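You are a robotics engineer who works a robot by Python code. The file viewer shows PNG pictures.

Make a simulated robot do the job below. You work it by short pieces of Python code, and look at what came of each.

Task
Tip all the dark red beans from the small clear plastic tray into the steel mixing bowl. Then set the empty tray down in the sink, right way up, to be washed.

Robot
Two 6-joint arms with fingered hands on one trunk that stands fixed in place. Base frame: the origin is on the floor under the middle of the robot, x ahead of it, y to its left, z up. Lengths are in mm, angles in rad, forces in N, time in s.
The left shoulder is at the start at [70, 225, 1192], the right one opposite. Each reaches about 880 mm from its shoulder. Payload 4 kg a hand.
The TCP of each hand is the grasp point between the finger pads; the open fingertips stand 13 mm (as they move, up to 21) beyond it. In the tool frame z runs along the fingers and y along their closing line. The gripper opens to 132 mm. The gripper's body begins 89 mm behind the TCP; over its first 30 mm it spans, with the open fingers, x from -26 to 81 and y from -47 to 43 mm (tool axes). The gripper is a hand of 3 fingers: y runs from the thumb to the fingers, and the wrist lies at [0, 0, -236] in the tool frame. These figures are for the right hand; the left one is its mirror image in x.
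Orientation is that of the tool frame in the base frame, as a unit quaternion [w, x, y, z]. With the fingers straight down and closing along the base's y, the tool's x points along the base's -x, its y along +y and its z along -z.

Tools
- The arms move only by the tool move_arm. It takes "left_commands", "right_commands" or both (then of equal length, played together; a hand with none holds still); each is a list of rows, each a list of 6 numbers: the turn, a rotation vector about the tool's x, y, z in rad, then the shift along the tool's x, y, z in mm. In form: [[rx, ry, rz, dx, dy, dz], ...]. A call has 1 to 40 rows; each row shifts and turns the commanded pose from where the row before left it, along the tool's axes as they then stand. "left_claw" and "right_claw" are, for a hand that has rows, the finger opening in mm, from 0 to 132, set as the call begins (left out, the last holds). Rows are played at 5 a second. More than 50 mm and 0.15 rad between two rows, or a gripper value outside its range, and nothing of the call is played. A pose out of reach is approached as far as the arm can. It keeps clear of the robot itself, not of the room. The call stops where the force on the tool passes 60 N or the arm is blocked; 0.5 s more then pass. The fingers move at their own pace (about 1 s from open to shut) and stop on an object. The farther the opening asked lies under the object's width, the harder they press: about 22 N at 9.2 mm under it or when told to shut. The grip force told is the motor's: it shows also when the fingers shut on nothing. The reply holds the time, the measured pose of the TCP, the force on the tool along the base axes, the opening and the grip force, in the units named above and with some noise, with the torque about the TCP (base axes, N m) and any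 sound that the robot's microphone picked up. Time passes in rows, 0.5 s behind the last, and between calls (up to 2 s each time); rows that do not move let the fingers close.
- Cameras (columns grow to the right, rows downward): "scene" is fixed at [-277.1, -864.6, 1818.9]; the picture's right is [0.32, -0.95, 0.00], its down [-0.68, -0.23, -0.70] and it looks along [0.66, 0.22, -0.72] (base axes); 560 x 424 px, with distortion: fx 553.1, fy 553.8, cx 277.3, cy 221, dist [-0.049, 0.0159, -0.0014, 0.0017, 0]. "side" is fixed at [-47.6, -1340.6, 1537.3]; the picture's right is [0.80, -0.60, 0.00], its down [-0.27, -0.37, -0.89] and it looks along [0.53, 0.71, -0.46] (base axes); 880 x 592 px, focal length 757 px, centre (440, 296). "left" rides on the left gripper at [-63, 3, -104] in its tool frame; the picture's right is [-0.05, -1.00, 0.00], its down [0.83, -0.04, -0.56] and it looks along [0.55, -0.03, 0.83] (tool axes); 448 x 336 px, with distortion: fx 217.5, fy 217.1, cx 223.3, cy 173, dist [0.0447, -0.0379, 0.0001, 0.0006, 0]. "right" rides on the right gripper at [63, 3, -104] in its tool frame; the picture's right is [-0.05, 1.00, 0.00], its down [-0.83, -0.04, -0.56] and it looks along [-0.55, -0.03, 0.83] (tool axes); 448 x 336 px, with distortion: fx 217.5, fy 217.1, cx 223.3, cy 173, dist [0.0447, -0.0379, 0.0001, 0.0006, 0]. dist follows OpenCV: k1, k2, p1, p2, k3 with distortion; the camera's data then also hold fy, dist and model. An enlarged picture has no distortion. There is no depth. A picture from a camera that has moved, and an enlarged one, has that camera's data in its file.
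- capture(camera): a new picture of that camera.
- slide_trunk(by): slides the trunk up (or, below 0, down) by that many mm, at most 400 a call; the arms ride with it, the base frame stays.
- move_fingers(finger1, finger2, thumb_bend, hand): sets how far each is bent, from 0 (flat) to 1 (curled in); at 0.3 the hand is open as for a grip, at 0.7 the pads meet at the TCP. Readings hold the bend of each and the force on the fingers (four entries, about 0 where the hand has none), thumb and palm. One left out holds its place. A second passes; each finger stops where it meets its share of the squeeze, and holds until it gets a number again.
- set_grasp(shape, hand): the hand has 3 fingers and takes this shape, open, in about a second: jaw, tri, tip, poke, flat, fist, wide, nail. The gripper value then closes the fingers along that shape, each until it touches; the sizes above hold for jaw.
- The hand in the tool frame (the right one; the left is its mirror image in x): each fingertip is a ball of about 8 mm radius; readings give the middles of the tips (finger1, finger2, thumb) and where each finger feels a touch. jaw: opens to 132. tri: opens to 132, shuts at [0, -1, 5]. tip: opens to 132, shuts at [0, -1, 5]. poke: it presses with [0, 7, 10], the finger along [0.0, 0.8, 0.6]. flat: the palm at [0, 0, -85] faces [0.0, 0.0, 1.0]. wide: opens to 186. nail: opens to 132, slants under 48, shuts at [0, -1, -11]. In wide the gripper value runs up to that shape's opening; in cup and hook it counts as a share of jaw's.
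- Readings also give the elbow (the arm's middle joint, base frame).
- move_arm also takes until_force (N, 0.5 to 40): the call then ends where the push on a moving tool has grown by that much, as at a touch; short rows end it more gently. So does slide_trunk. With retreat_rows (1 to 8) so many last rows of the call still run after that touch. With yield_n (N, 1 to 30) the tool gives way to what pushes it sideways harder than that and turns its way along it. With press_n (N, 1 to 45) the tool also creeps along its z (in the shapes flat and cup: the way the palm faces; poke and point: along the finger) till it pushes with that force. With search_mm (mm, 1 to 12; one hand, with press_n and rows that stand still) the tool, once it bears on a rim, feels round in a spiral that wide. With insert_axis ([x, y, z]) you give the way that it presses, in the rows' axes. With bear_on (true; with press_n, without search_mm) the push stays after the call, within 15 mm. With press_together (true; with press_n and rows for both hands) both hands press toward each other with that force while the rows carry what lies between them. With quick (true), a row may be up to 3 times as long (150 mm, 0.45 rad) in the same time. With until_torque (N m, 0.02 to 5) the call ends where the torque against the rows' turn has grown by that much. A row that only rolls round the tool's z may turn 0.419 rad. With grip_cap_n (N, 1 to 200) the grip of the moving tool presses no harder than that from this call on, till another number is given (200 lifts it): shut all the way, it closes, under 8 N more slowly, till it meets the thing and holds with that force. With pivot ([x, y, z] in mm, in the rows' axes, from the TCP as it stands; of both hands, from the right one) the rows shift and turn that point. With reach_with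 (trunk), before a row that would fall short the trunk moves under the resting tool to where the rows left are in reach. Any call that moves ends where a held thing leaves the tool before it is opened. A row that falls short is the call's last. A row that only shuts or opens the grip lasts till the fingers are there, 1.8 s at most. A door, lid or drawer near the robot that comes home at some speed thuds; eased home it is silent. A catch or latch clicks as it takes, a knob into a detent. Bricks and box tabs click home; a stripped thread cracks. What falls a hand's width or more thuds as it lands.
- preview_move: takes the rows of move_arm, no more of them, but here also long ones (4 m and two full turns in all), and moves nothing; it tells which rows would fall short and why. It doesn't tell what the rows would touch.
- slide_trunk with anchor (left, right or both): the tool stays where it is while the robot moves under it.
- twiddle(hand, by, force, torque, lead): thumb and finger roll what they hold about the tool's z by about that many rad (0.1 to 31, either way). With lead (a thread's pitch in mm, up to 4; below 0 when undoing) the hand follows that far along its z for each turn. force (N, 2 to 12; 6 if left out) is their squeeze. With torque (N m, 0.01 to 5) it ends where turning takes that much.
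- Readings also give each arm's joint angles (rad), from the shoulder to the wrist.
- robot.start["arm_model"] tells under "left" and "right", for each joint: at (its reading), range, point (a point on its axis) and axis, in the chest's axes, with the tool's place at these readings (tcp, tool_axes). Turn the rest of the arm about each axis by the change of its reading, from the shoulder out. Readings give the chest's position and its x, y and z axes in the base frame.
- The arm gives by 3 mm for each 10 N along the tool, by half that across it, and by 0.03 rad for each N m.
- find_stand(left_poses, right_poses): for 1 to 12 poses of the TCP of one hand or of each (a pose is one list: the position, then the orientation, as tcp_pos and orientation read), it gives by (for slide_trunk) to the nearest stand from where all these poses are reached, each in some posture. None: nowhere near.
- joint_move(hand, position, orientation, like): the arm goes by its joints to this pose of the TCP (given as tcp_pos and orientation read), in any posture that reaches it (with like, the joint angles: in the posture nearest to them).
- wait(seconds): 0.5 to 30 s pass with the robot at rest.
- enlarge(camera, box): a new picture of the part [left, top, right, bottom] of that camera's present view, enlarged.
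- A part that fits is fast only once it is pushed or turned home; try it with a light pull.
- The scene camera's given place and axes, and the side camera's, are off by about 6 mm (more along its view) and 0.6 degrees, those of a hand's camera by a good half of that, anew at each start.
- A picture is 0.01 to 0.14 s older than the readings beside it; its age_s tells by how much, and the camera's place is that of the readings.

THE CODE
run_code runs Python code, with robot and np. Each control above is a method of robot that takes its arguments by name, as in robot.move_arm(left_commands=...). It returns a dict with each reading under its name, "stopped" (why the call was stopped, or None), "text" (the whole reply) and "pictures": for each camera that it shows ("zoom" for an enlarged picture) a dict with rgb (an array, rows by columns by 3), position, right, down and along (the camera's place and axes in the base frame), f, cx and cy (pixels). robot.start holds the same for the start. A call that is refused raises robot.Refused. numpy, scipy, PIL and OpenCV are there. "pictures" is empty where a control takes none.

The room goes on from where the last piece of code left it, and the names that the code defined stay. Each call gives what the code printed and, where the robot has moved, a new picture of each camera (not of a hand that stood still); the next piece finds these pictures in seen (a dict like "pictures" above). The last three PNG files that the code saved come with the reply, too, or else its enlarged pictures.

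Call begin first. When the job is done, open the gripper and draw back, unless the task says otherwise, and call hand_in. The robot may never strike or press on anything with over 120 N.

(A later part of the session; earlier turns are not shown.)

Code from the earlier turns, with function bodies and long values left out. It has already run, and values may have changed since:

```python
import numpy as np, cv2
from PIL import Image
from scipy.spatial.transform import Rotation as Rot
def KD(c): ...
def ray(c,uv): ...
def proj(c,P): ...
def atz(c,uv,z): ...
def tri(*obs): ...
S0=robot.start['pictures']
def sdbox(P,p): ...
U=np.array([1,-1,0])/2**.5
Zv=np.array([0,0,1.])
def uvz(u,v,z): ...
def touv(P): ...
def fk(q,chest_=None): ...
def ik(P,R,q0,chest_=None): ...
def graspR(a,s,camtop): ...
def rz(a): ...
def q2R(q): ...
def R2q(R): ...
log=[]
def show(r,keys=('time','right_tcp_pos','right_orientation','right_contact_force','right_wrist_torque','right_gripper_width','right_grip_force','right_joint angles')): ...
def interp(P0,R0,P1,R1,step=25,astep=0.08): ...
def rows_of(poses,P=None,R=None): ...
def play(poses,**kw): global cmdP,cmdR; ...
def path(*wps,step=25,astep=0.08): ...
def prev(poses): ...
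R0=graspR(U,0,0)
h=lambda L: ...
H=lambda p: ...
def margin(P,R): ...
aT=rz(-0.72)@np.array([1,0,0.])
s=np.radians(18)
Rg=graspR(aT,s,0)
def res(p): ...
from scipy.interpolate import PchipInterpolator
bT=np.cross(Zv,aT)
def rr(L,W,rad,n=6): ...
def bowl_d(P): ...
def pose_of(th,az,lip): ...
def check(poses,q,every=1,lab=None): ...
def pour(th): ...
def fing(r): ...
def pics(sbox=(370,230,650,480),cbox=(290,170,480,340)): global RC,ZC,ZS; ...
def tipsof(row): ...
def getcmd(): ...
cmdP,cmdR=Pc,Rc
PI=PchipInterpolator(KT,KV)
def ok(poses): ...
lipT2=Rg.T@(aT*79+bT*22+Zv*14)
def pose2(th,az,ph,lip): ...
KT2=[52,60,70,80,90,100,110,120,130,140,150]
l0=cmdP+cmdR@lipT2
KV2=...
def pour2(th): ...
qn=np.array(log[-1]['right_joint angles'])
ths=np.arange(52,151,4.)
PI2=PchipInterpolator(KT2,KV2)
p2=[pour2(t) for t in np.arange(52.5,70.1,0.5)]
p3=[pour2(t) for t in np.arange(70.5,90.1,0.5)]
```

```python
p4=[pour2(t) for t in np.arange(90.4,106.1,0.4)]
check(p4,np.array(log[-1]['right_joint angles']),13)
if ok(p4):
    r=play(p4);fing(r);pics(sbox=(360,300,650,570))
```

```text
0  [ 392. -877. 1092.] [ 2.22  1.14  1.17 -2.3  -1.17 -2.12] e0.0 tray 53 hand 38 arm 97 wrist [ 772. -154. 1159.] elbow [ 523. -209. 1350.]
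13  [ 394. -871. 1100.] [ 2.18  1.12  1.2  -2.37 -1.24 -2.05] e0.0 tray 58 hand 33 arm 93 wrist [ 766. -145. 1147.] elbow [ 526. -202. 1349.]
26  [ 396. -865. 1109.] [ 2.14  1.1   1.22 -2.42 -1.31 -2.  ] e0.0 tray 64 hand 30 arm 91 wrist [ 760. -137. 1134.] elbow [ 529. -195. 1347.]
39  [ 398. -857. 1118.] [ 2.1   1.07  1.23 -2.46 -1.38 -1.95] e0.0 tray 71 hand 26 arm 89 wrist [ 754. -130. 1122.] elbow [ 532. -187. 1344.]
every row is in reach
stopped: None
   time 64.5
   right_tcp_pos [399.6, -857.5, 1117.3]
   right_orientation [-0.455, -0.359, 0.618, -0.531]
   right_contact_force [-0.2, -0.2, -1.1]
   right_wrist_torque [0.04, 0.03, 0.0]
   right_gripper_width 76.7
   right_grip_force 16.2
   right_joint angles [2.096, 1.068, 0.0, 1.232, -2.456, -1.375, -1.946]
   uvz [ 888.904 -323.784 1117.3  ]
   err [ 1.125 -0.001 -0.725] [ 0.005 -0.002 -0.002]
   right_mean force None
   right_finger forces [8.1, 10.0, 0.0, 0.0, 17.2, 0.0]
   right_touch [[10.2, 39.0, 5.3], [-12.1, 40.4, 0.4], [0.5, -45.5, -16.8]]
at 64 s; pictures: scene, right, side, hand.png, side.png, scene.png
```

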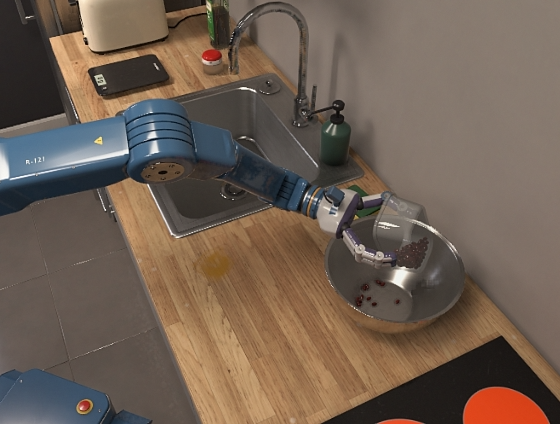

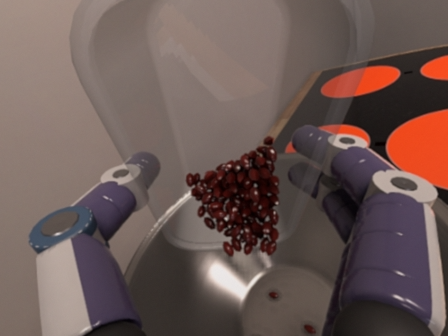

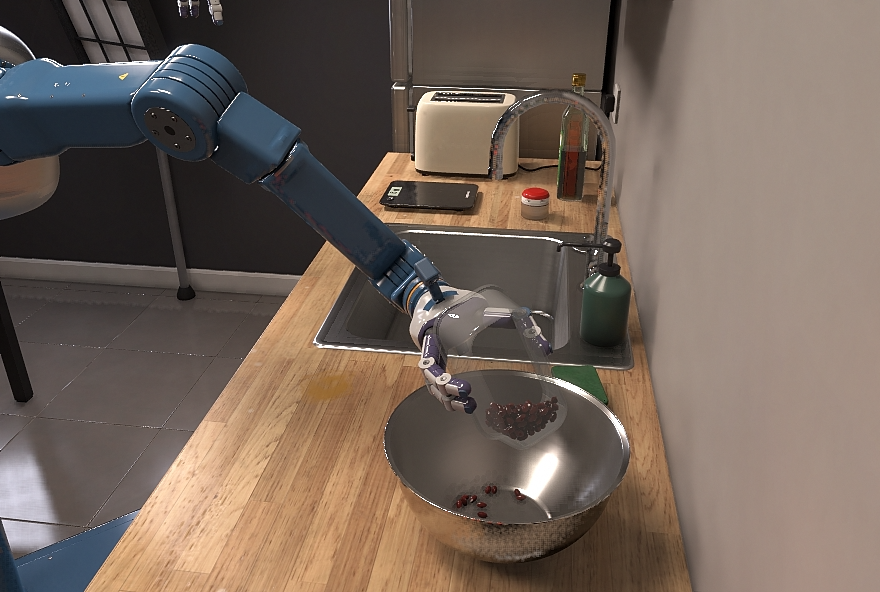

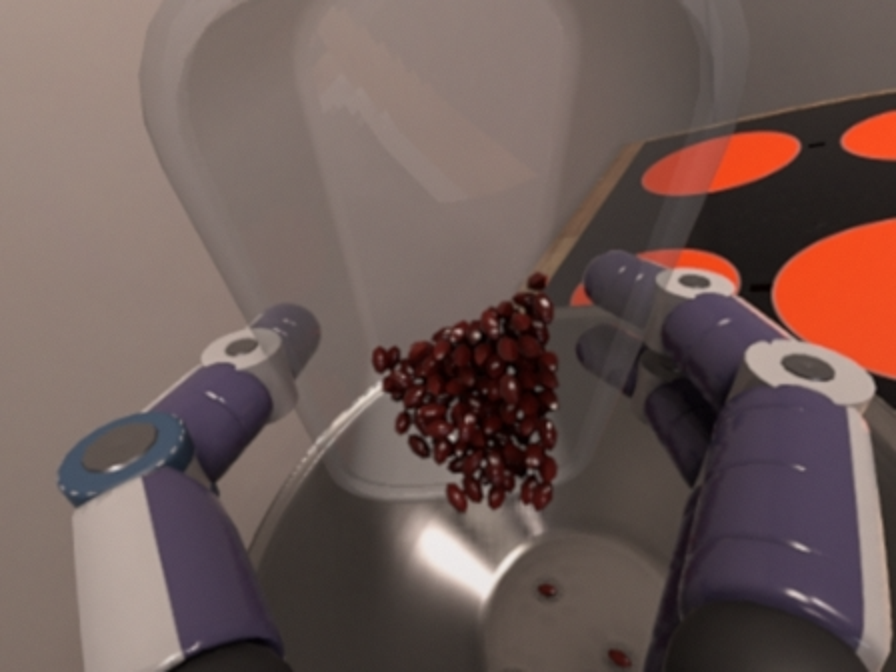

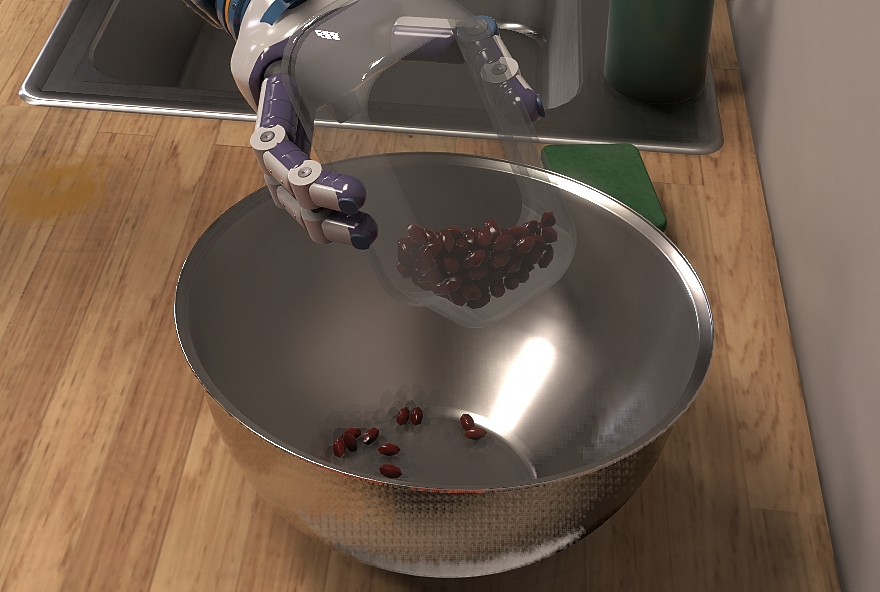

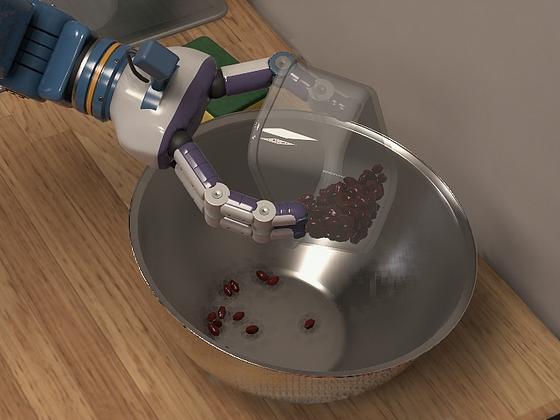

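```python
p5=[pour2(t) for t in np.arange(106.4,122.1,0.4)]
check(p5,np.array(log[-1]['right_joint angles']),13)
if ok(p5):
    r=play(p5,until_force=5);fing(r);pics(sbox=(360,280,650,570))
```

```text
0  [ 399. -857. 1119.] [ 2.09  1.07  1.24 -2.47 -1.38 -1.94] e0.0 tray 72 hand 26 arm 88 wrist [ 753. -130. 1121.] elbow [ 532. -186. 1344.]
13  [ 401. -850. 1127.] [ 2.05  1.05  1.24 -2.5  -1.45 -1.9 ] e0.0 tray 81 hand 23 arm 86 wrist [ 748. -125. 1108.] elbow [ 535. -178. 1340.]
26  [ 402. -842. 1135.] [ 2.    1.02  1.24 -2.53 -1.52 -1.86] e0.0 tray 90 hand 21 arm 84 wrist [ 743. -122. 1095.] elbow [ 538. -169. 1335.]
39  [ 404. -833. 1143.] [ 1.95  1.    1.24 -2.55 -1.59 -1.83] e0.0 tray 95 hand 18 arm 82 wrist [ 739. -120. 1082.] elbow [ 541. -160. 1328.]
every row is in reach
stopped: None
   time 73.5
   right_tcp_pos [404.8, -833.8, 1143.3]
   right_orientation [0.516, 0.323, -0.517, 0.601]
   right_contact_force [-0.3, 0.0, -0.9]
   right_wrist_torque [0.01, -0.02, -0.02]
   right_gripper_width 76.7
   right_grip_force 16.0
   right_joint angles [1.948, 0.997, 0.0, 1.234, -2.552, -1.588, -1.831]
   uvz [ 875.822 -303.349 1143.3  ]
   err [ 0.757 -0.435  0.61 ] [ 0.002  0.002 -0.003]
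   right_mean force None
   right_finger forces [8.0, 10.0, 0.1, 0.0, 17.5, 0.0]
   right_touch [[10.2, 38.6, 4.4], [-11.7, 41.0, -0.1], [0.5, -44.4, -17.0]]
at 74 s; pictures: scene, right, side, hand.png, side.png, scene.png
```

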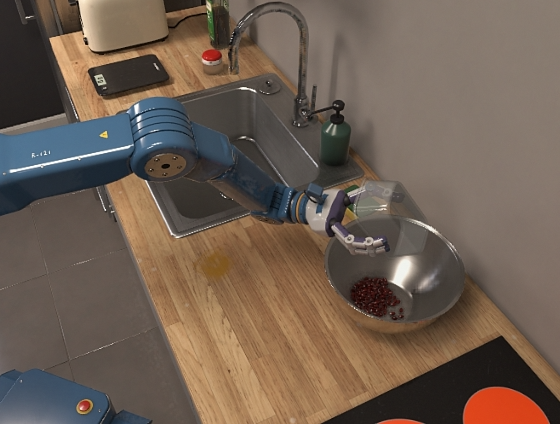

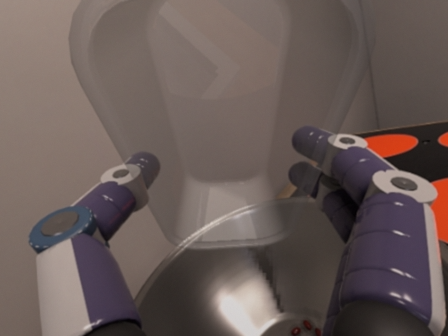

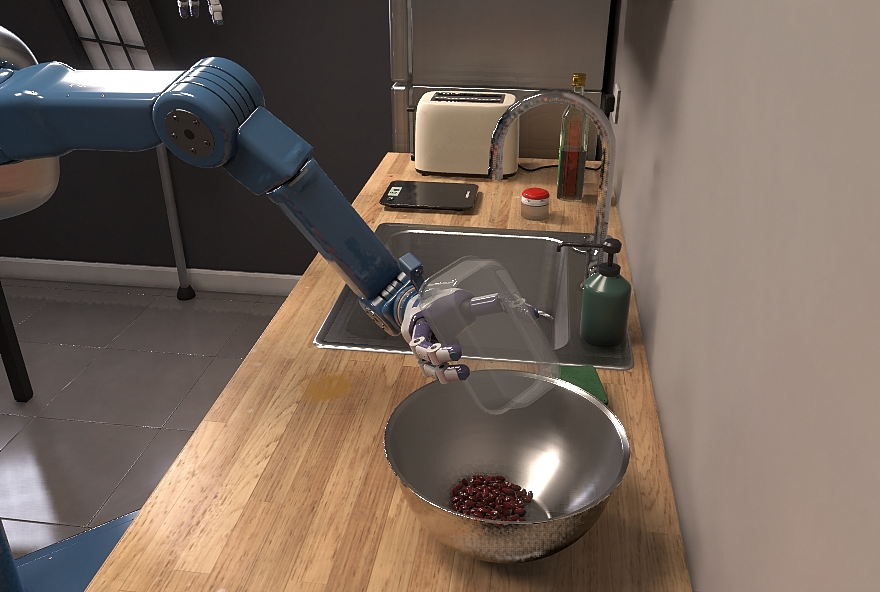

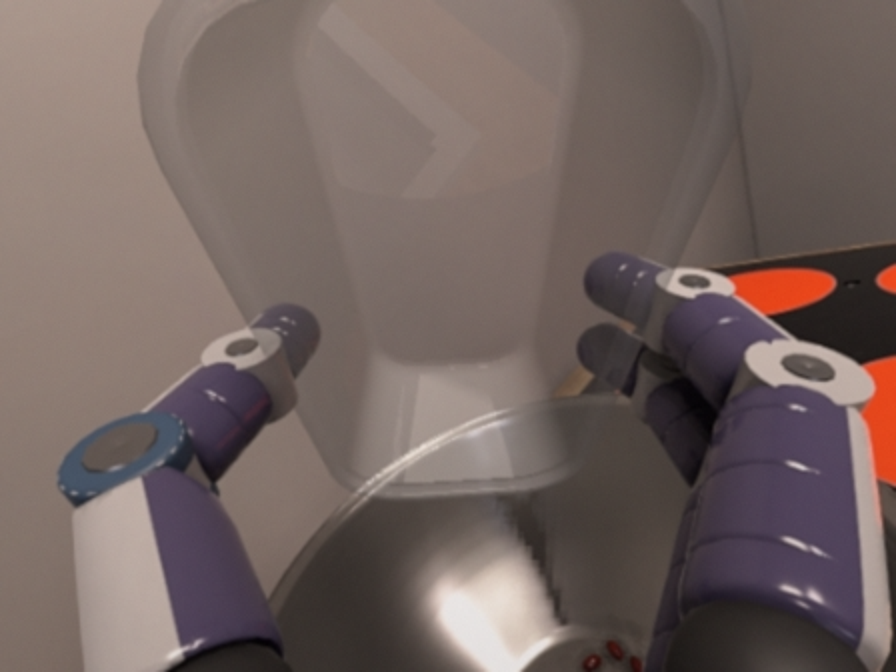

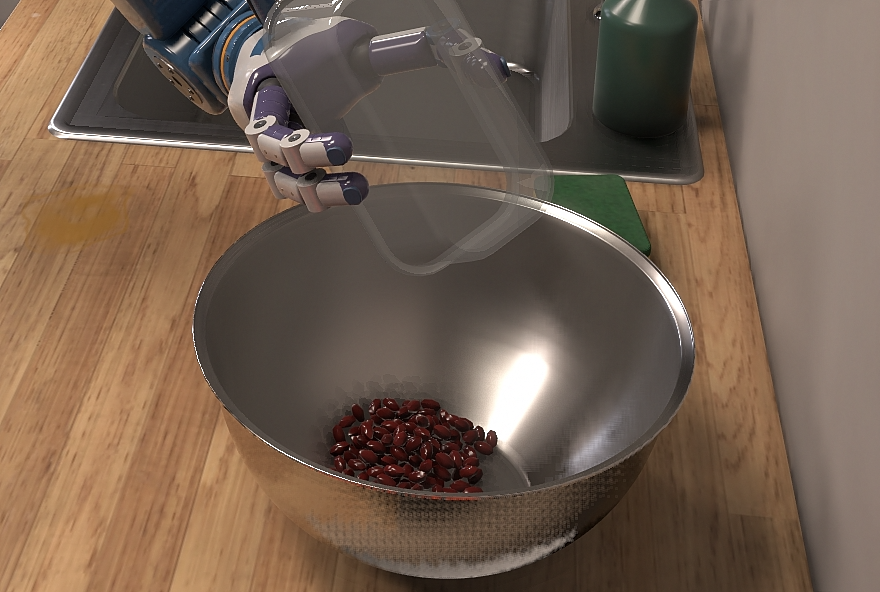

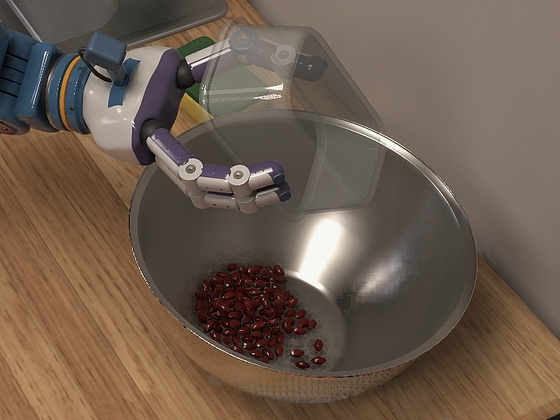

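```python
b1=[pour2(t) for t in np.arange(120,51.9,-2.)]
if ok(b1): r=play(b1)
b2=[pour(t) for t in np.arange(50,9.9,-2.)]
b2+=interp(*b2[-1],np.array([495,-725,1110.]),rz(0.05)@Rg,15,0.04)
b2+=interp(*b2[-1],np.array([540,-635,1105.]),Rg,15,0.04)
print(len(b2));check(b2,np.array(log[-1]['right_joint angles']),4)
if ok(b2):
    r=play(b2);fing(r);pics(sbox=(280,280,720,590),cbox=(230,160,530,400))
```

```text
every row is in reach
stopped: None
   time 81.0
   right_tcp_pos [340.0, -869.7, 1085.7]
   right_orientation [-0.191, -0.06, 0.94, -0.275]
   right_contact_force [-0.5, 0.5, -0.5]
   right_wrist_torque [0.02, -0.01, 0.02]
   right_gripper_width 76.7
   right_grip_force 16.2
   right_joint angles [2.368, 1.182, 0.0, 0.834, -1.501, -1.185, -2.147]
   uvz [ 855.387 -374.554 1085.7  ]
   err [ 1.318 -1.552  0.052] [ 0.012  0.009 -0.007]
35
0  [ 337. -867. 1086.] [ 2.46  1.23  0.87 -1.56 -1.2  -2.13] e0.0 tray 23 hand 33 arm 191 wrist [ 814. -236. 1274.] elbow [ 507. -241. 1359.]
4  [ 332. -863. 1091.] [ 2.55  1.27  0.82 -1.49 -1.24 -2.17] e0.0 tray 24 hand 35 arm 214 wrist [ 813. -261. 1295.] elbow [ 500. -253. 1358.]
8  [ 332. -854. 1099.] [ 2.65  1.3   0.78 -1.42 -1.29 -2.18] e0.0 tray 31 hand 44 arm 236 wrist [ 810. -282. 1317.] elbow [ 494. -263. 1357.]
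12  [ 340. -844. 1108.] [ 2.72  1.31  0.75 -1.35 -1.33 -2.13] e0.0 tray 40 hand 56 arm 254 wrist [ 807. -296. 1335.] elbow [ 491. -268. 1358.]
16  [ 367. -829. 1115.] [ 2.68  1.27  0.72 -1.17 -1.31 -2.03] e0.0 tray 49 hand 69 arm 265 wrist [ 810. -292. 1346.] elbow [ 494. -261. 1365.]
20  [ 426. -803. 1118.] [ 2.55  1.18  0.73 -0.93 -1.21 -1.85] e0.0 tray 48 hand 64 arm 268 wrist [ 821. -254. 1349.] elbow [ 504. -236. 1378.]
24  [ 466. -758. 1113.] [ 2.74  1.23  1.   -1.13 -1.14 -1.51] e0.0 tray 34 hand 64 arm 259 wrist [ 804. -207. 1342.] elbow [ 491. -256. 1382.]
28  [ 501. -712. 1109.] [ 2.79  1.22  1.18 -1.22 -1.06 -1.23] e0.0 tray 35 hand 59 arm 258 wrist [ 786. -157. 1334.] elbow [ 488. -258. 1388.]
32  [ 527. -661. 1106.] [ 2.74  1.13  1.32 -1.21 -1.   -1.03] e0.0 tray 71 hand 73 arm 273 wrist [ 767. -100. 1331.] elbow [ 491. -239. 1410.]
34  [ 540. -635. 1105.] [ 2.7   1.06  1.37 -1.18 -0.96 -0.95] e0.0 tray 96 hand 92 arm 284 wrist [ 758.  -72. 1330.] elbow [ 493. -223. 1423.]
every row is in reach
stopped: None
   time 88.6
   right_tcp_pos [540.6, -634.4, 1105.0]
   right_orientation [0.144, 0.347, 0.925, -0.053]
   right_contact_force [0.2, 0.5, -1.3]
   right_wrist_torque [-0.01, -0.03, 0.04]
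   right_gripper_width 76.5
   right_grip_force 15.8
   right_joint angles [2.7, 1.056, 0.0, 1.363, -1.162, -0.956, -0.962]
   uvz [ 830.85   -66.327 1105.   ]
   err [0.6 0.6 0. ] [0.005 0.003 0.003]
   right_mean force None
   right_finger forces [8.1, 9.8, 0.1, 0.0, 17.4, 0.0]
   right_touch [[10.6, 38.4, 4.6], [-11.7, 40.7, -0.2], [-0.2, -45.1, -17.3]]
at 89 s; pictures: scene, right, side, hand.png, side.png, scene.png
```

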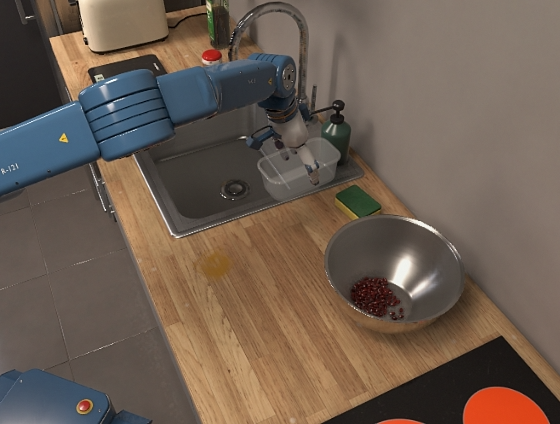

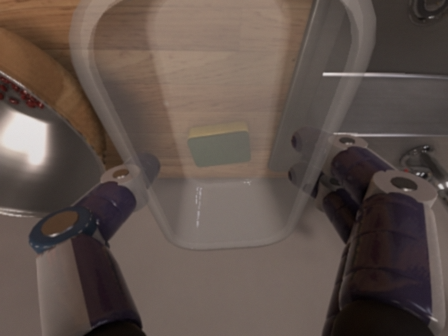

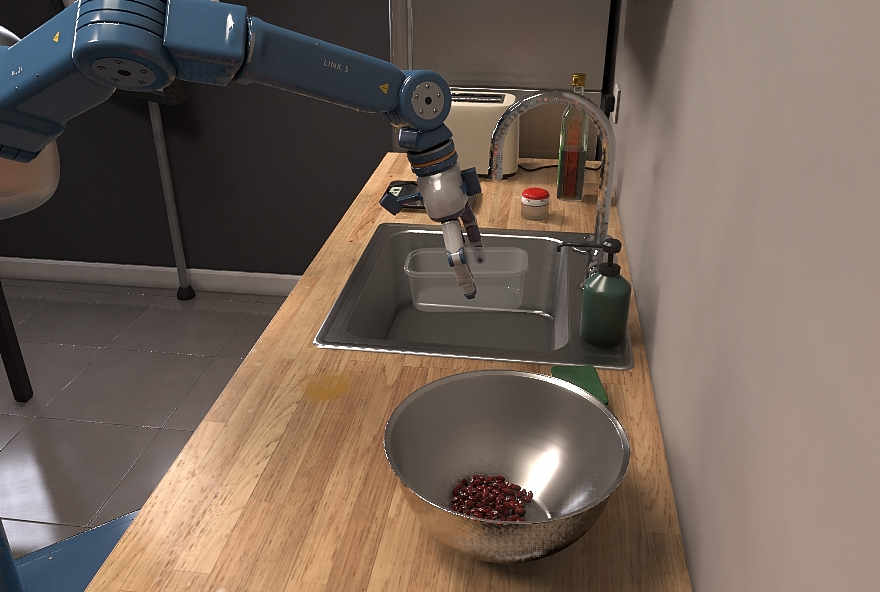

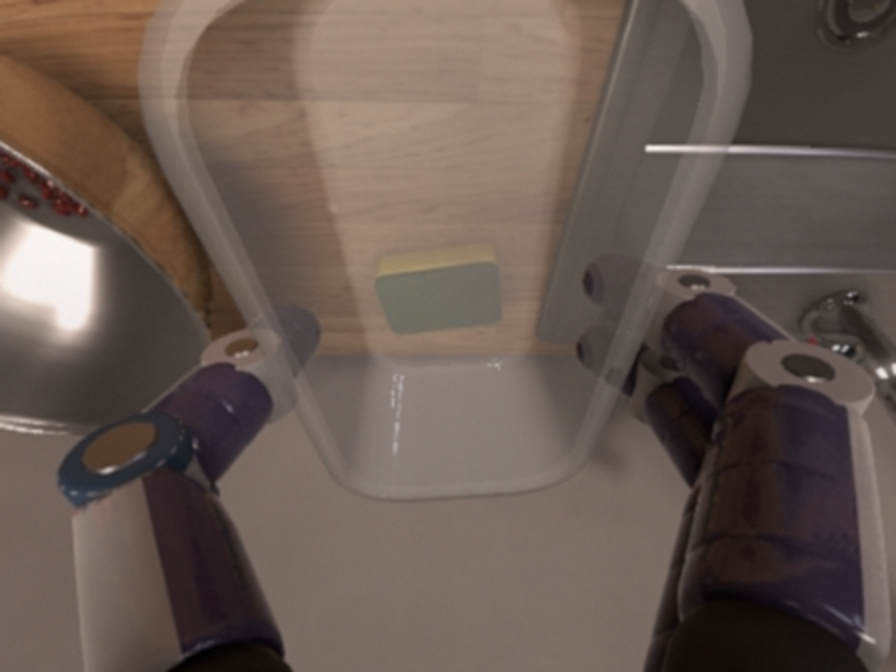

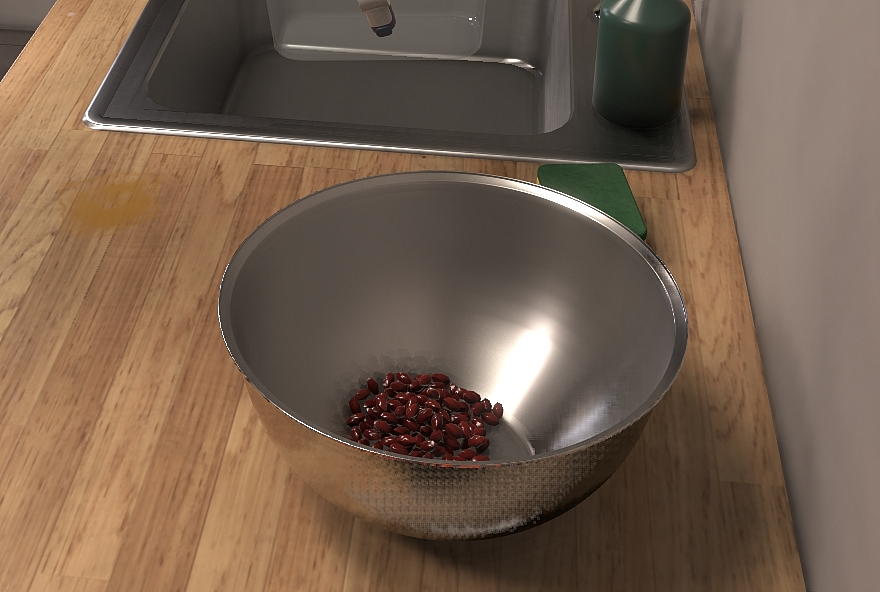

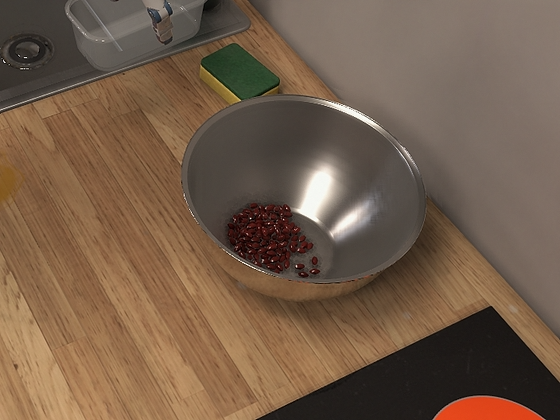

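```python
Rs=graspR(U,s,0)
c3=path((uvz(790,20,1040),Rs),(uvz(775,120,1010),Rs),(uvz(780,185,1005),Rs),step=14,astep=0.04)
q=check(c3,np.array(log[-1]['right_joint angles']),4)
if ok(c3):
    r=play(c3);fing(r);pics(sbox=(300,100,660,380),cbox=(110,40,370,250))
```

```text
0  [ 544. -625. 1098.] [ 2.68  1.04  1.4  -1.18 -0.93 -0.9 ] e0.0 tray 104 hand 96 arm 283 wrist [ 753.  -62. 1322.] elbow [ 495. -217. 1426.]
4  [ 558. -585. 1069.] [ 2.58  0.94  1.47 -1.16 -0.81 -0.74] e0.0 tray 139 hand 124 arm 284 wrist [ 735.  -21. 1294.] elbow [ 502. -185. 1437.]
8  [ 573. -544. 1040.] [ 2.46  0.82  1.52 -1.12 -0.7  -0.6 ] e0.0 tray 170 hand 160 arm 293 wrist [ 717.   20. 1265.] elbow [ 509. -142. 1445.]
12  [ 603. -504. 1025.] [ 2.34  0.64  1.49 -0.96 -0.61 -0.58] e0.0 tray 219 hand 208 arm 321 wrist [ 710.   70. 1250.] elbow [ 511.  -80. 1449.]
16  [ 633. -463. 1010.] [ 2.23  0.49  1.42 -0.78 -0.56 -0.59] e0.0 tray 270 hand 257 arm 354 wrist [ 702.  120. 1235.] elbow [ 507.  -24. 1442.]
20  [ 672. -429. 1006.] [ 2.13  0.35  1.27 -0.57 -0.6  -0.67] e0.0 tray 321 hand 305 arm 393 wrist [ 706.  172. 1231.] elbow [ 499.   25. 1424.]
21  [ 682. -421. 1005.] [ 2.1   0.32  1.22 -0.53 -0.62 -0.69] e0.0 tray 333 hand 317 arm 403 wrist [ 707.  185. 1230.] elbow [ 497.   36. 1418.]
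every row is in reach
stopped: None
   time 94.2
   right_tcp_pos [683.0, -420.5, 1006.4]
   right_orientation [0.143, 0.375, 0.914, -0.057]
   right_contact_force [-0.8, 1.4, -1.0]
   right_wrist_torque [0.01, -0.01, -0.05]
   right_gripper_width 76.4
   right_grip_force 15.9
   right_joint angles [2.103, 0.325, 0.0, 1.22, -0.518, -0.623, -0.707]
   uvz [ 780.292  185.616 1006.4  ]
   err [0.642 0.229 1.4  ] [0.006 0.001 0.007]
   right_mean force None
   right_finger forces [8.1, 9.8, 0.0, 0.0, 17.3, 0.1]
   right_touch [[11.4, 37.7, 5.6], [-12.5, 41.1, -0.3], [0.9, -44.9, -16.2]]
at 94 s; pictures: scene, right, side, hand.png, side.png, scene.png
```

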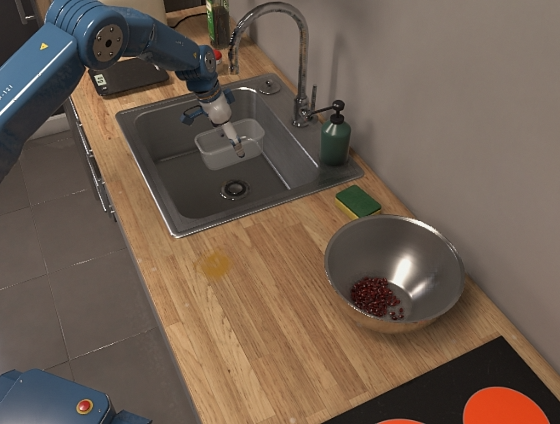

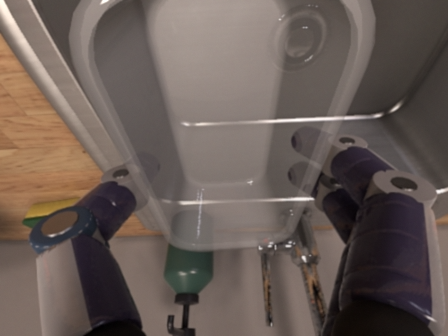

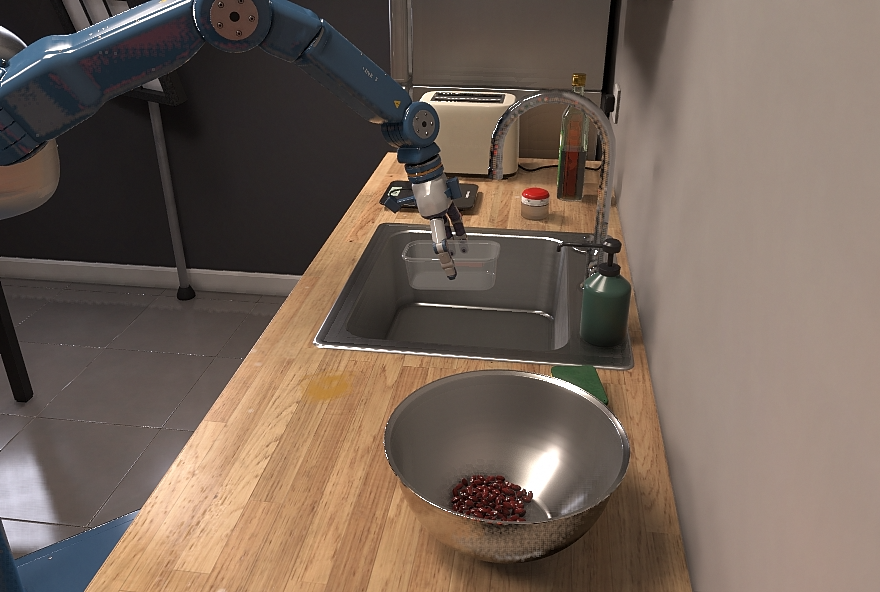

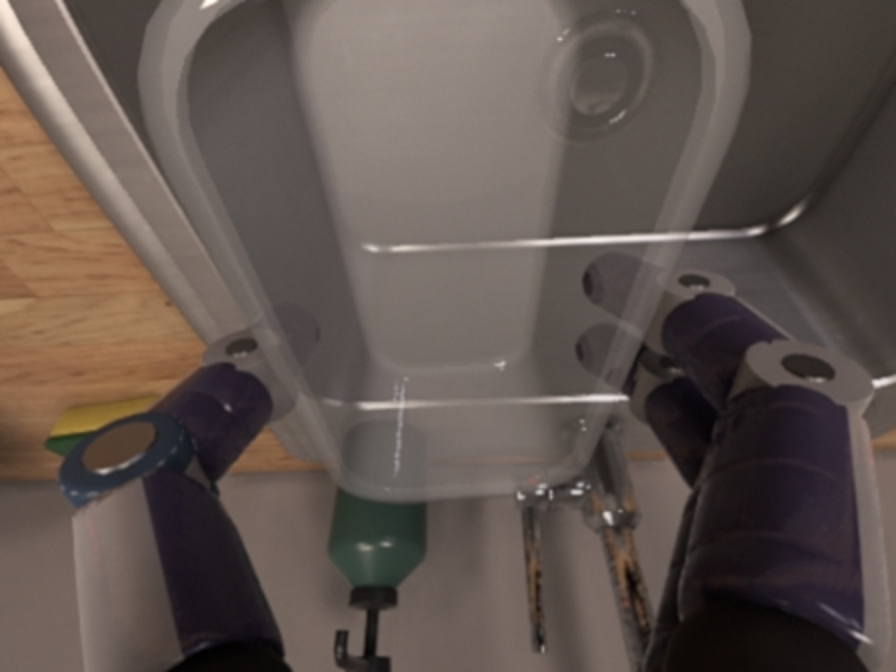

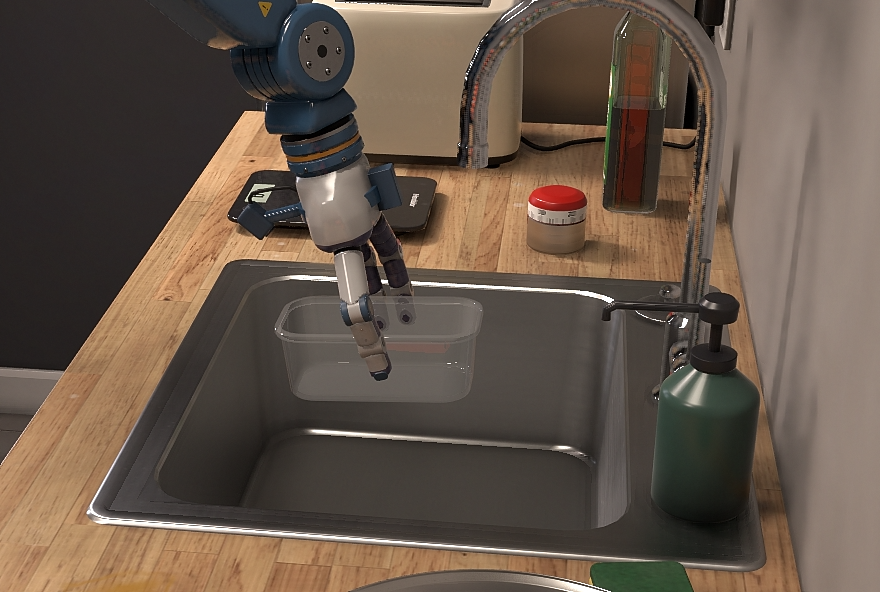

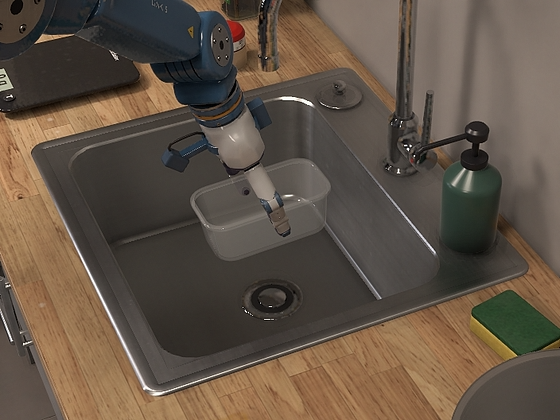

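```python
r=robot.slide_trunk(by=-105,until_force=6);show(r)
cmdP,cmdR=getcmd();print(cmdP,touv(cmdP))
d1=path((uvz(785,188,810),Rs),step=8)
if r['stopped'] is None and ok(d1):
    r=play(d1,until_force=4)
    if r['stopped'] is None:
        d2=path((uvz(785,188,768),Rs),step=1.5)
        if ok(d2): r=play(d2,until_force=2)
print(r['text'][:300]);fing(r)
pics(sbox=(300,130,660,380),cbox=(110,60,370,250))
```

```text
stopped: None
   time 101.2
   right_tcp_pos [683.4, -420.8, 903.4]
   right_orientation [0.144, 0.375, 0.914, -0.057]
   right_contact_force [0.1, 0.0, -0.9]
   right_wrist_torque [-0.01, 0.04, 0.02]
   right_gripper_width 76.4
   right_grip_force 16.2
   right_joint angles [2.094, 0.321, 0.0, 1.204, -0.508, -0.628, -0.714]
   uvz [780.787 185.686 903.4  ]
[ 682.843 -421.198  902.037] [780.675 185.011 902.037]
every row is in reach
stopped: None
   time 105.5
   right_tcp_pos [688.1, -422.0, 809.5]
   right_orientation [0.144, 0.377, 0.913, -0.058]
   right_contact_force [0.6, 0.4, -0.2]
   right_wrist_torque [0.01, 0.02, 0.03]
   right_gripper_width 76.4
   right_grip_force 16.3
   right_joint angles [1.85, 0.293, 0.0, 1.051, -0.438, -0.534, -0.728]
   uvz [784.959 188.161 809.5  ]
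   err [ 0.085  0.143 -0.5  ] [ 0.004 -0.     0.003]
every row is in reach
stopped: stopped in row 20 (right hand): the force on the tool changed by as much as was asked; the commanded pose now lies on the row's line, as far along as the tool got
   time 110.0
   right_tcp_pos [686.5, -422.3, 784.7]
   right_orientation [0.142, 0.379, 0.913, -0.058]
   right_contact_force [-0.7, -0.2, 1.1]
   right_wrist_torque [0.08, -0.01, 0.0]
   right_gripper_width 75.9
   right_grip_force 15.8
   right_joint angles [1.782, 0.286, 0.0, 1.002, -0.408, -0.515, -0.742]
   uvz [784.04  186.818 784.7  ]
   err [-1.515 -0.157 16.7  ] [ 0.006  0.003 -0.001]
time: 110.0
left_tcp_pos: [547.2, 224.1, 1237.3]
left_orientation: [-0.002, 0.0, 1.0, 0.0]
left_contact_force: [0.2, -0.9, -0.4]
left_wrist_torque: [-0.01, 0.0, 0.0]
left_gripper_width: 132.0
left_grip_force: 0.1
left_shape: jaw
left_bend: [0.3, 0.3, 0.3]
left_finger forces: [0.0, 0.0, 0.0, 0.0, 0.0
   right_mean force None
   right_finger forces [9.1, 10.1, 0.0, 0.0, 18.9, 0.0]
   right_touch [[10.7, 38.1, 4.5], [-11.5, 40.6, -0.4], [0.0, -45.5, -16.9]]
at 110 s; pictures: scene, right, left, side, hand.png, side.png, scene.png
```

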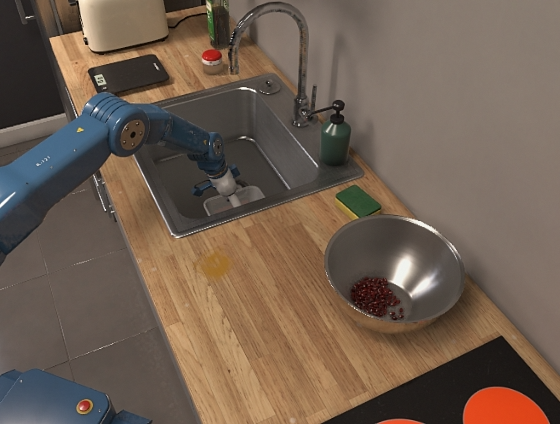

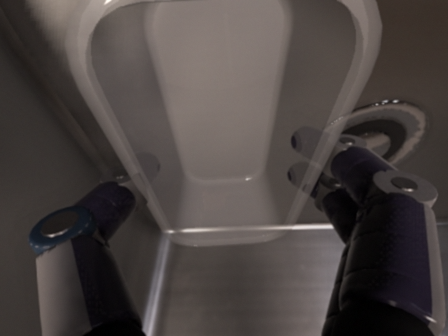

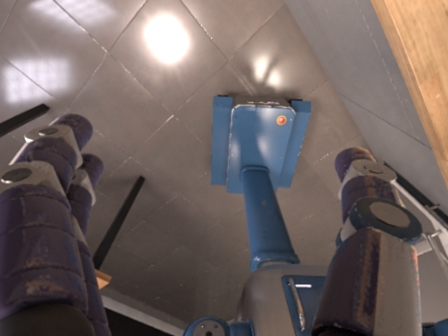

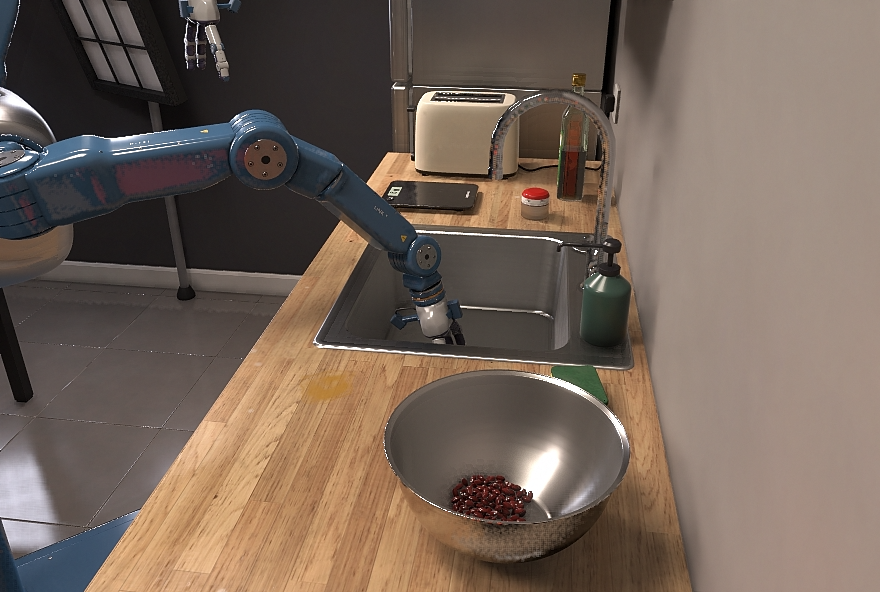

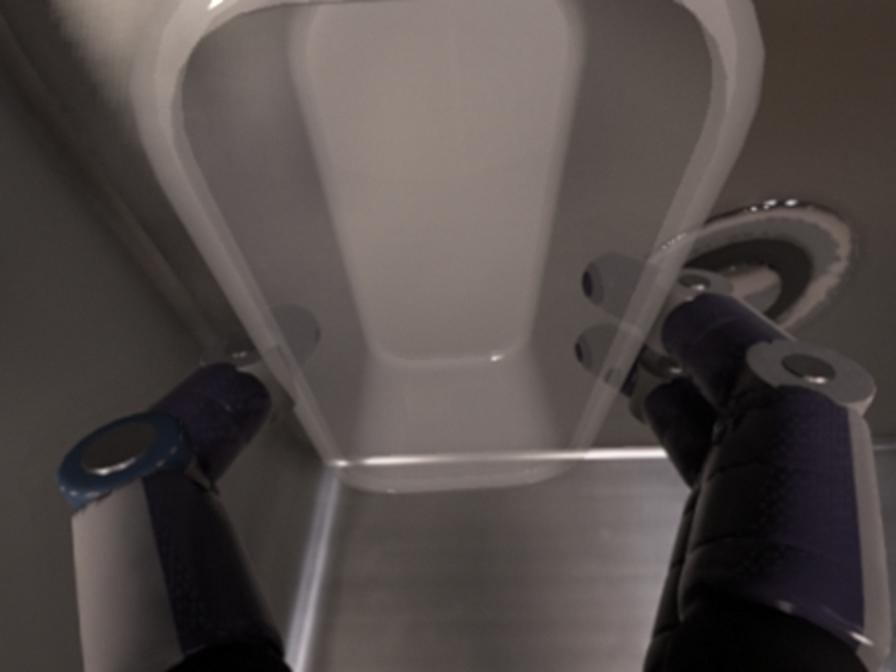

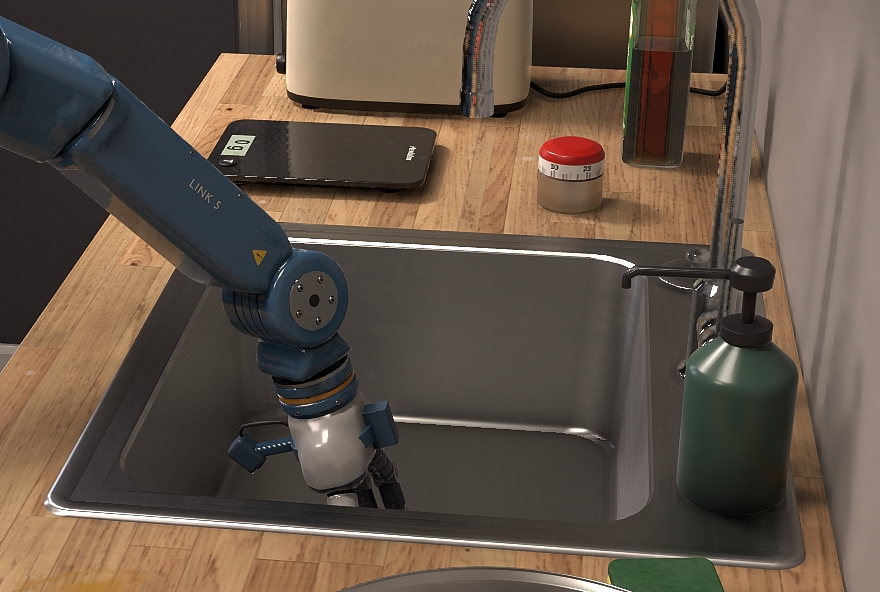

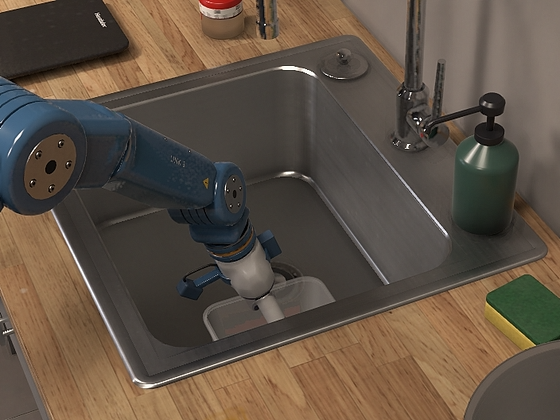

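```python
cmdP,cmdR=getcmd();print(touv(cmdP))
r=play([(cmdP,cmdR)]*4,right_claw=88);fing(r)
r=play([(cmdP,cmdR)]*5,right_claw=118);fing(r);print(r['right_fingertips'])
Image.fromarray(robot.capture(camera='right')['pictures']['right']['rgb']).resize((896,672),Image.BICUBIC).save('open.png')
if max(r['right_finger forces'])<0.6:
    up=path((cmdP+Zv*70,cmdR),step=6)
    if ok(up): r=play(up,until_force=4);fing(r)
Image.fromarray(robot.capture(camera='right')['pictures']['right']['rgb']).resize((896,672),Image.BICUBIC).save('up.png')
```

```text
[784.185 186.849 784.97 ]
stopped: None
   time 111.7
   right_tcp_pos [686.9, -422.1, 784.9]
   right_orientation [0.143, 0.378, 0.913, -0.058]
   right_contact_force [0.4, -0.1, 0.4]
   right_wrist_torque [-0.01, 0.0, -0.01]
   right_gripper_width 88.4
   right_grip_force 0.1
   right_joint angles [1.782, 0.284, 0.0, 1.002, -0.414, -0.513, -0.737]
   uvz [784.181 187.242 784.9  ]
   err [ 0.276  0.28  -0.07 ] [0.005 0.001 0.002]
   right_mean force [-0.2, -0.16, 0.08]
   right_finger forces [0.0, 0.0, 0.0, 0.0, 0.1, 0.1]
   right_touch None
stopped: None
   time 113.5
   right_tcp_pos [686.9, -422.2, 784.9]
   right_orientation [0.143, 0.378, 0.913, -0.058]
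   right_contact_force [-0.5, -0.5, 0.4]
   right_wrist_torque [-0.01, -0.01, 0.0]
   right_gripper_width 117.5
   right_grip_force 0.0
   right_joint angles [1.782, 0.284, 0.0, 1.002, -0.414, -0.513, -0.737]
   uvz [784.252 187.171 784.9  ]
   err [ 0.276  0.18  -0.07 ] [0.005 0.001 0.002]
   right_mean force [-0.09, -0.01, 0.16]
   right_finger forces [0.0, 0.1, 0.0, 0.1, 0.0, 0.0]
   right_touch None
[[12.0, 66.4, 4.8], [-12.7, 67.7, 4.7], [0.5, -68.8, 3.6]]
every row is in reach
stopped: None
   time 116.6
   right_tcp_pos [686.4, -423.3, 855.7]
   right_orientation [0.143, 0.378, 0.913, -0.058]
   right_contact_force [-0.2, 0.6, 0.3]
   right_wrist_torque [0.0, 0.01, 0.0]
   right_gripper_width 117.5
   right_grip_force 0.1
   right_joint angles [1.969, 0.307, 0.0, 1.127, -0.478, -0.576, -0.714]
   uvz [784.676 186.04  855.7  ]
   err [-0.224 -0.92   0.73 ] [0.005 0.001 0.002]
   right_mean force None
   right_finger forces [0.0, 0.0, 0.0, 0.1, 0.0, 0.0]
   right_touch None
at 117 s; pictures: scene, right, side, open.png, up.png
```

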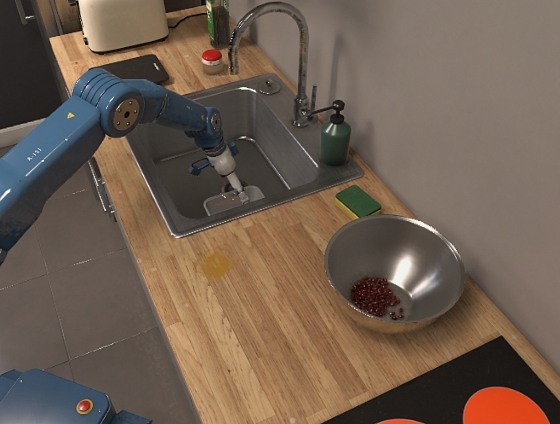

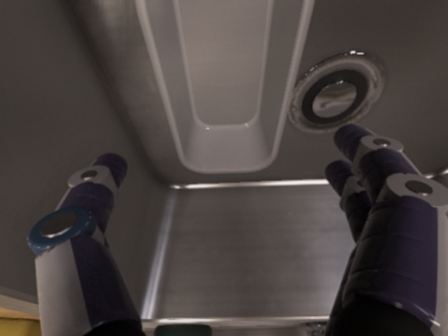

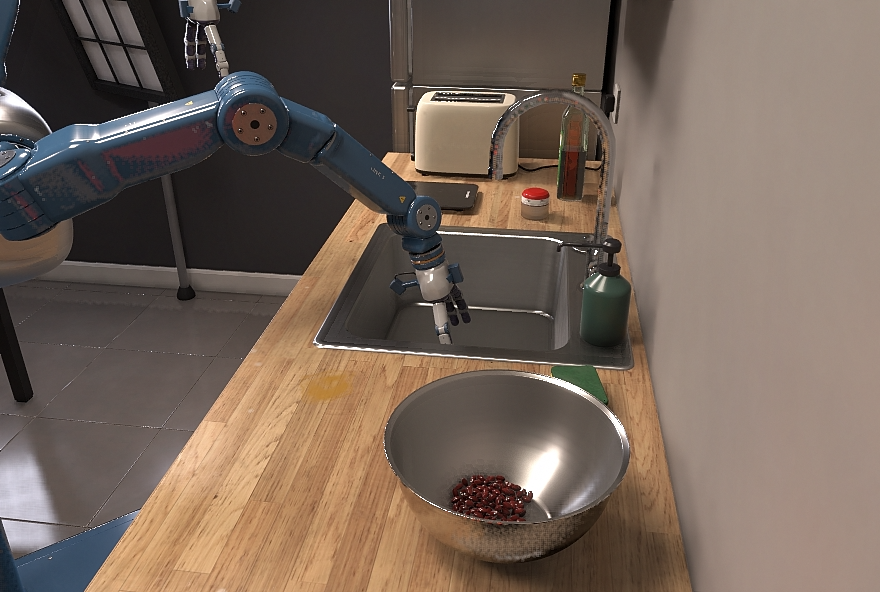

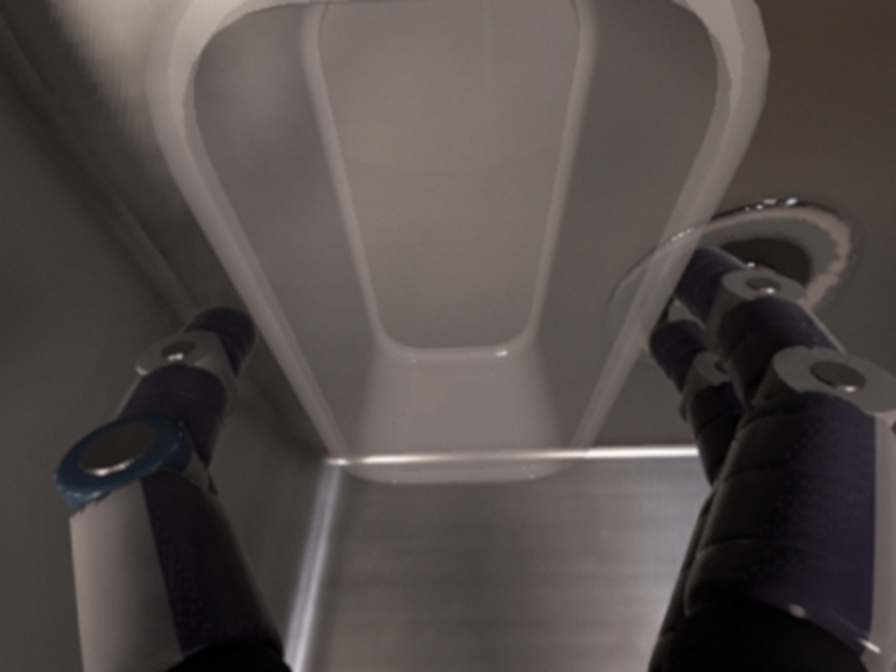

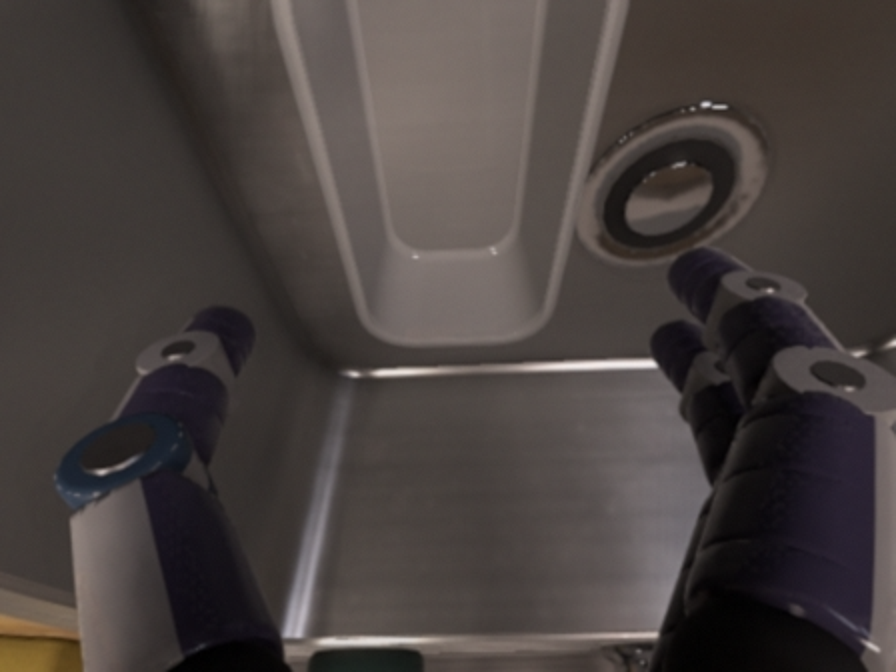

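```python
out=path((uvz(775,186,980),Rs),(uvz(660,190,1130),R0),step=18,astep=0.05)
if ok(out): r=play(out,right_claw=132)
Image.fromarray(robot.capture(camera='right')['pictures']['right']['rgb']).resize((896,672),Image.BICUBIC).save('hand.png')
out=path((np.array([547,-225,1230.]),q2R([0,0,1,0])),step=20,astep=0.06)
if ok(out): r=play(out)
ims=[]
for cam in ('scene','side'):
    a=cv2.GaussianBlur(robot.capture(camera=cam)['pictures'][cam]['rgb'],(3,3),0).astype(float);b=cv2.GaussianBlur(S0[cam]['rgb'],(3,3),0).astype(float)
    a*=np.median(b)/np.median(a)
    ims.append(cv2.resize(np.clip(np.abs(a-b)*4,0,255).astype(np.uint8),(784,592)))
Image.fromarray(np.hstack(ims)).save('diff.png')
Image.fromarray(robot.enlarge(camera='scene',box=[170,130,500,380])['pictures']['zoom']['rgb']).resize((1120,840),Image.BICUBIC).save('final.png')
```

```text
every row is in reach
stopped: None
   time 120.8
   right_tcp_pos [602.6, -331.4, 1128.2]
   right_orientation [0.001, 0.381, 0.925, -0.001]
   right_contact_force [0.2, 0.1, 0.3]
   right_wrist_torque [0.0, 0.0, 0.01]
   right_gripper_width 131.9
   right_grip_force 0.0
   right_joint angles [2.569, 0.244, 0.0, 1.281, -0.215, -1.262, -0.864]
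   uvz [ 660.438  191.767 1128.2  ]
   err [ 1.559  0.94  -1.8  ] [-0.003 -0.001  0.004]
every row is in reach
stopped: None
   time 124.1
   right_tcp_pos [548.8, -225.5, 1230.0]
   right_orientation [-0.001, -0.002, 1.0, -0.001]
   right_contact_force [0.8, -0.5, 1.0]
   right_wrist_torque [-0.02, 0.0, 0.0]
   right_gripper_width 131.9
   right_grip_force 0.1
   right_joint angles [2.815, 0.002, 0.0, 1.377, -0.003, -1.419, -1.574]
   uvz [ 547.513  228.608 1230.   ]
   err [ 1.8 -0.5  0. ] [-0.002  0.002  0.004]
at 124 s; pictures: scene, right, side, hand.png, diff.png, final.png
```

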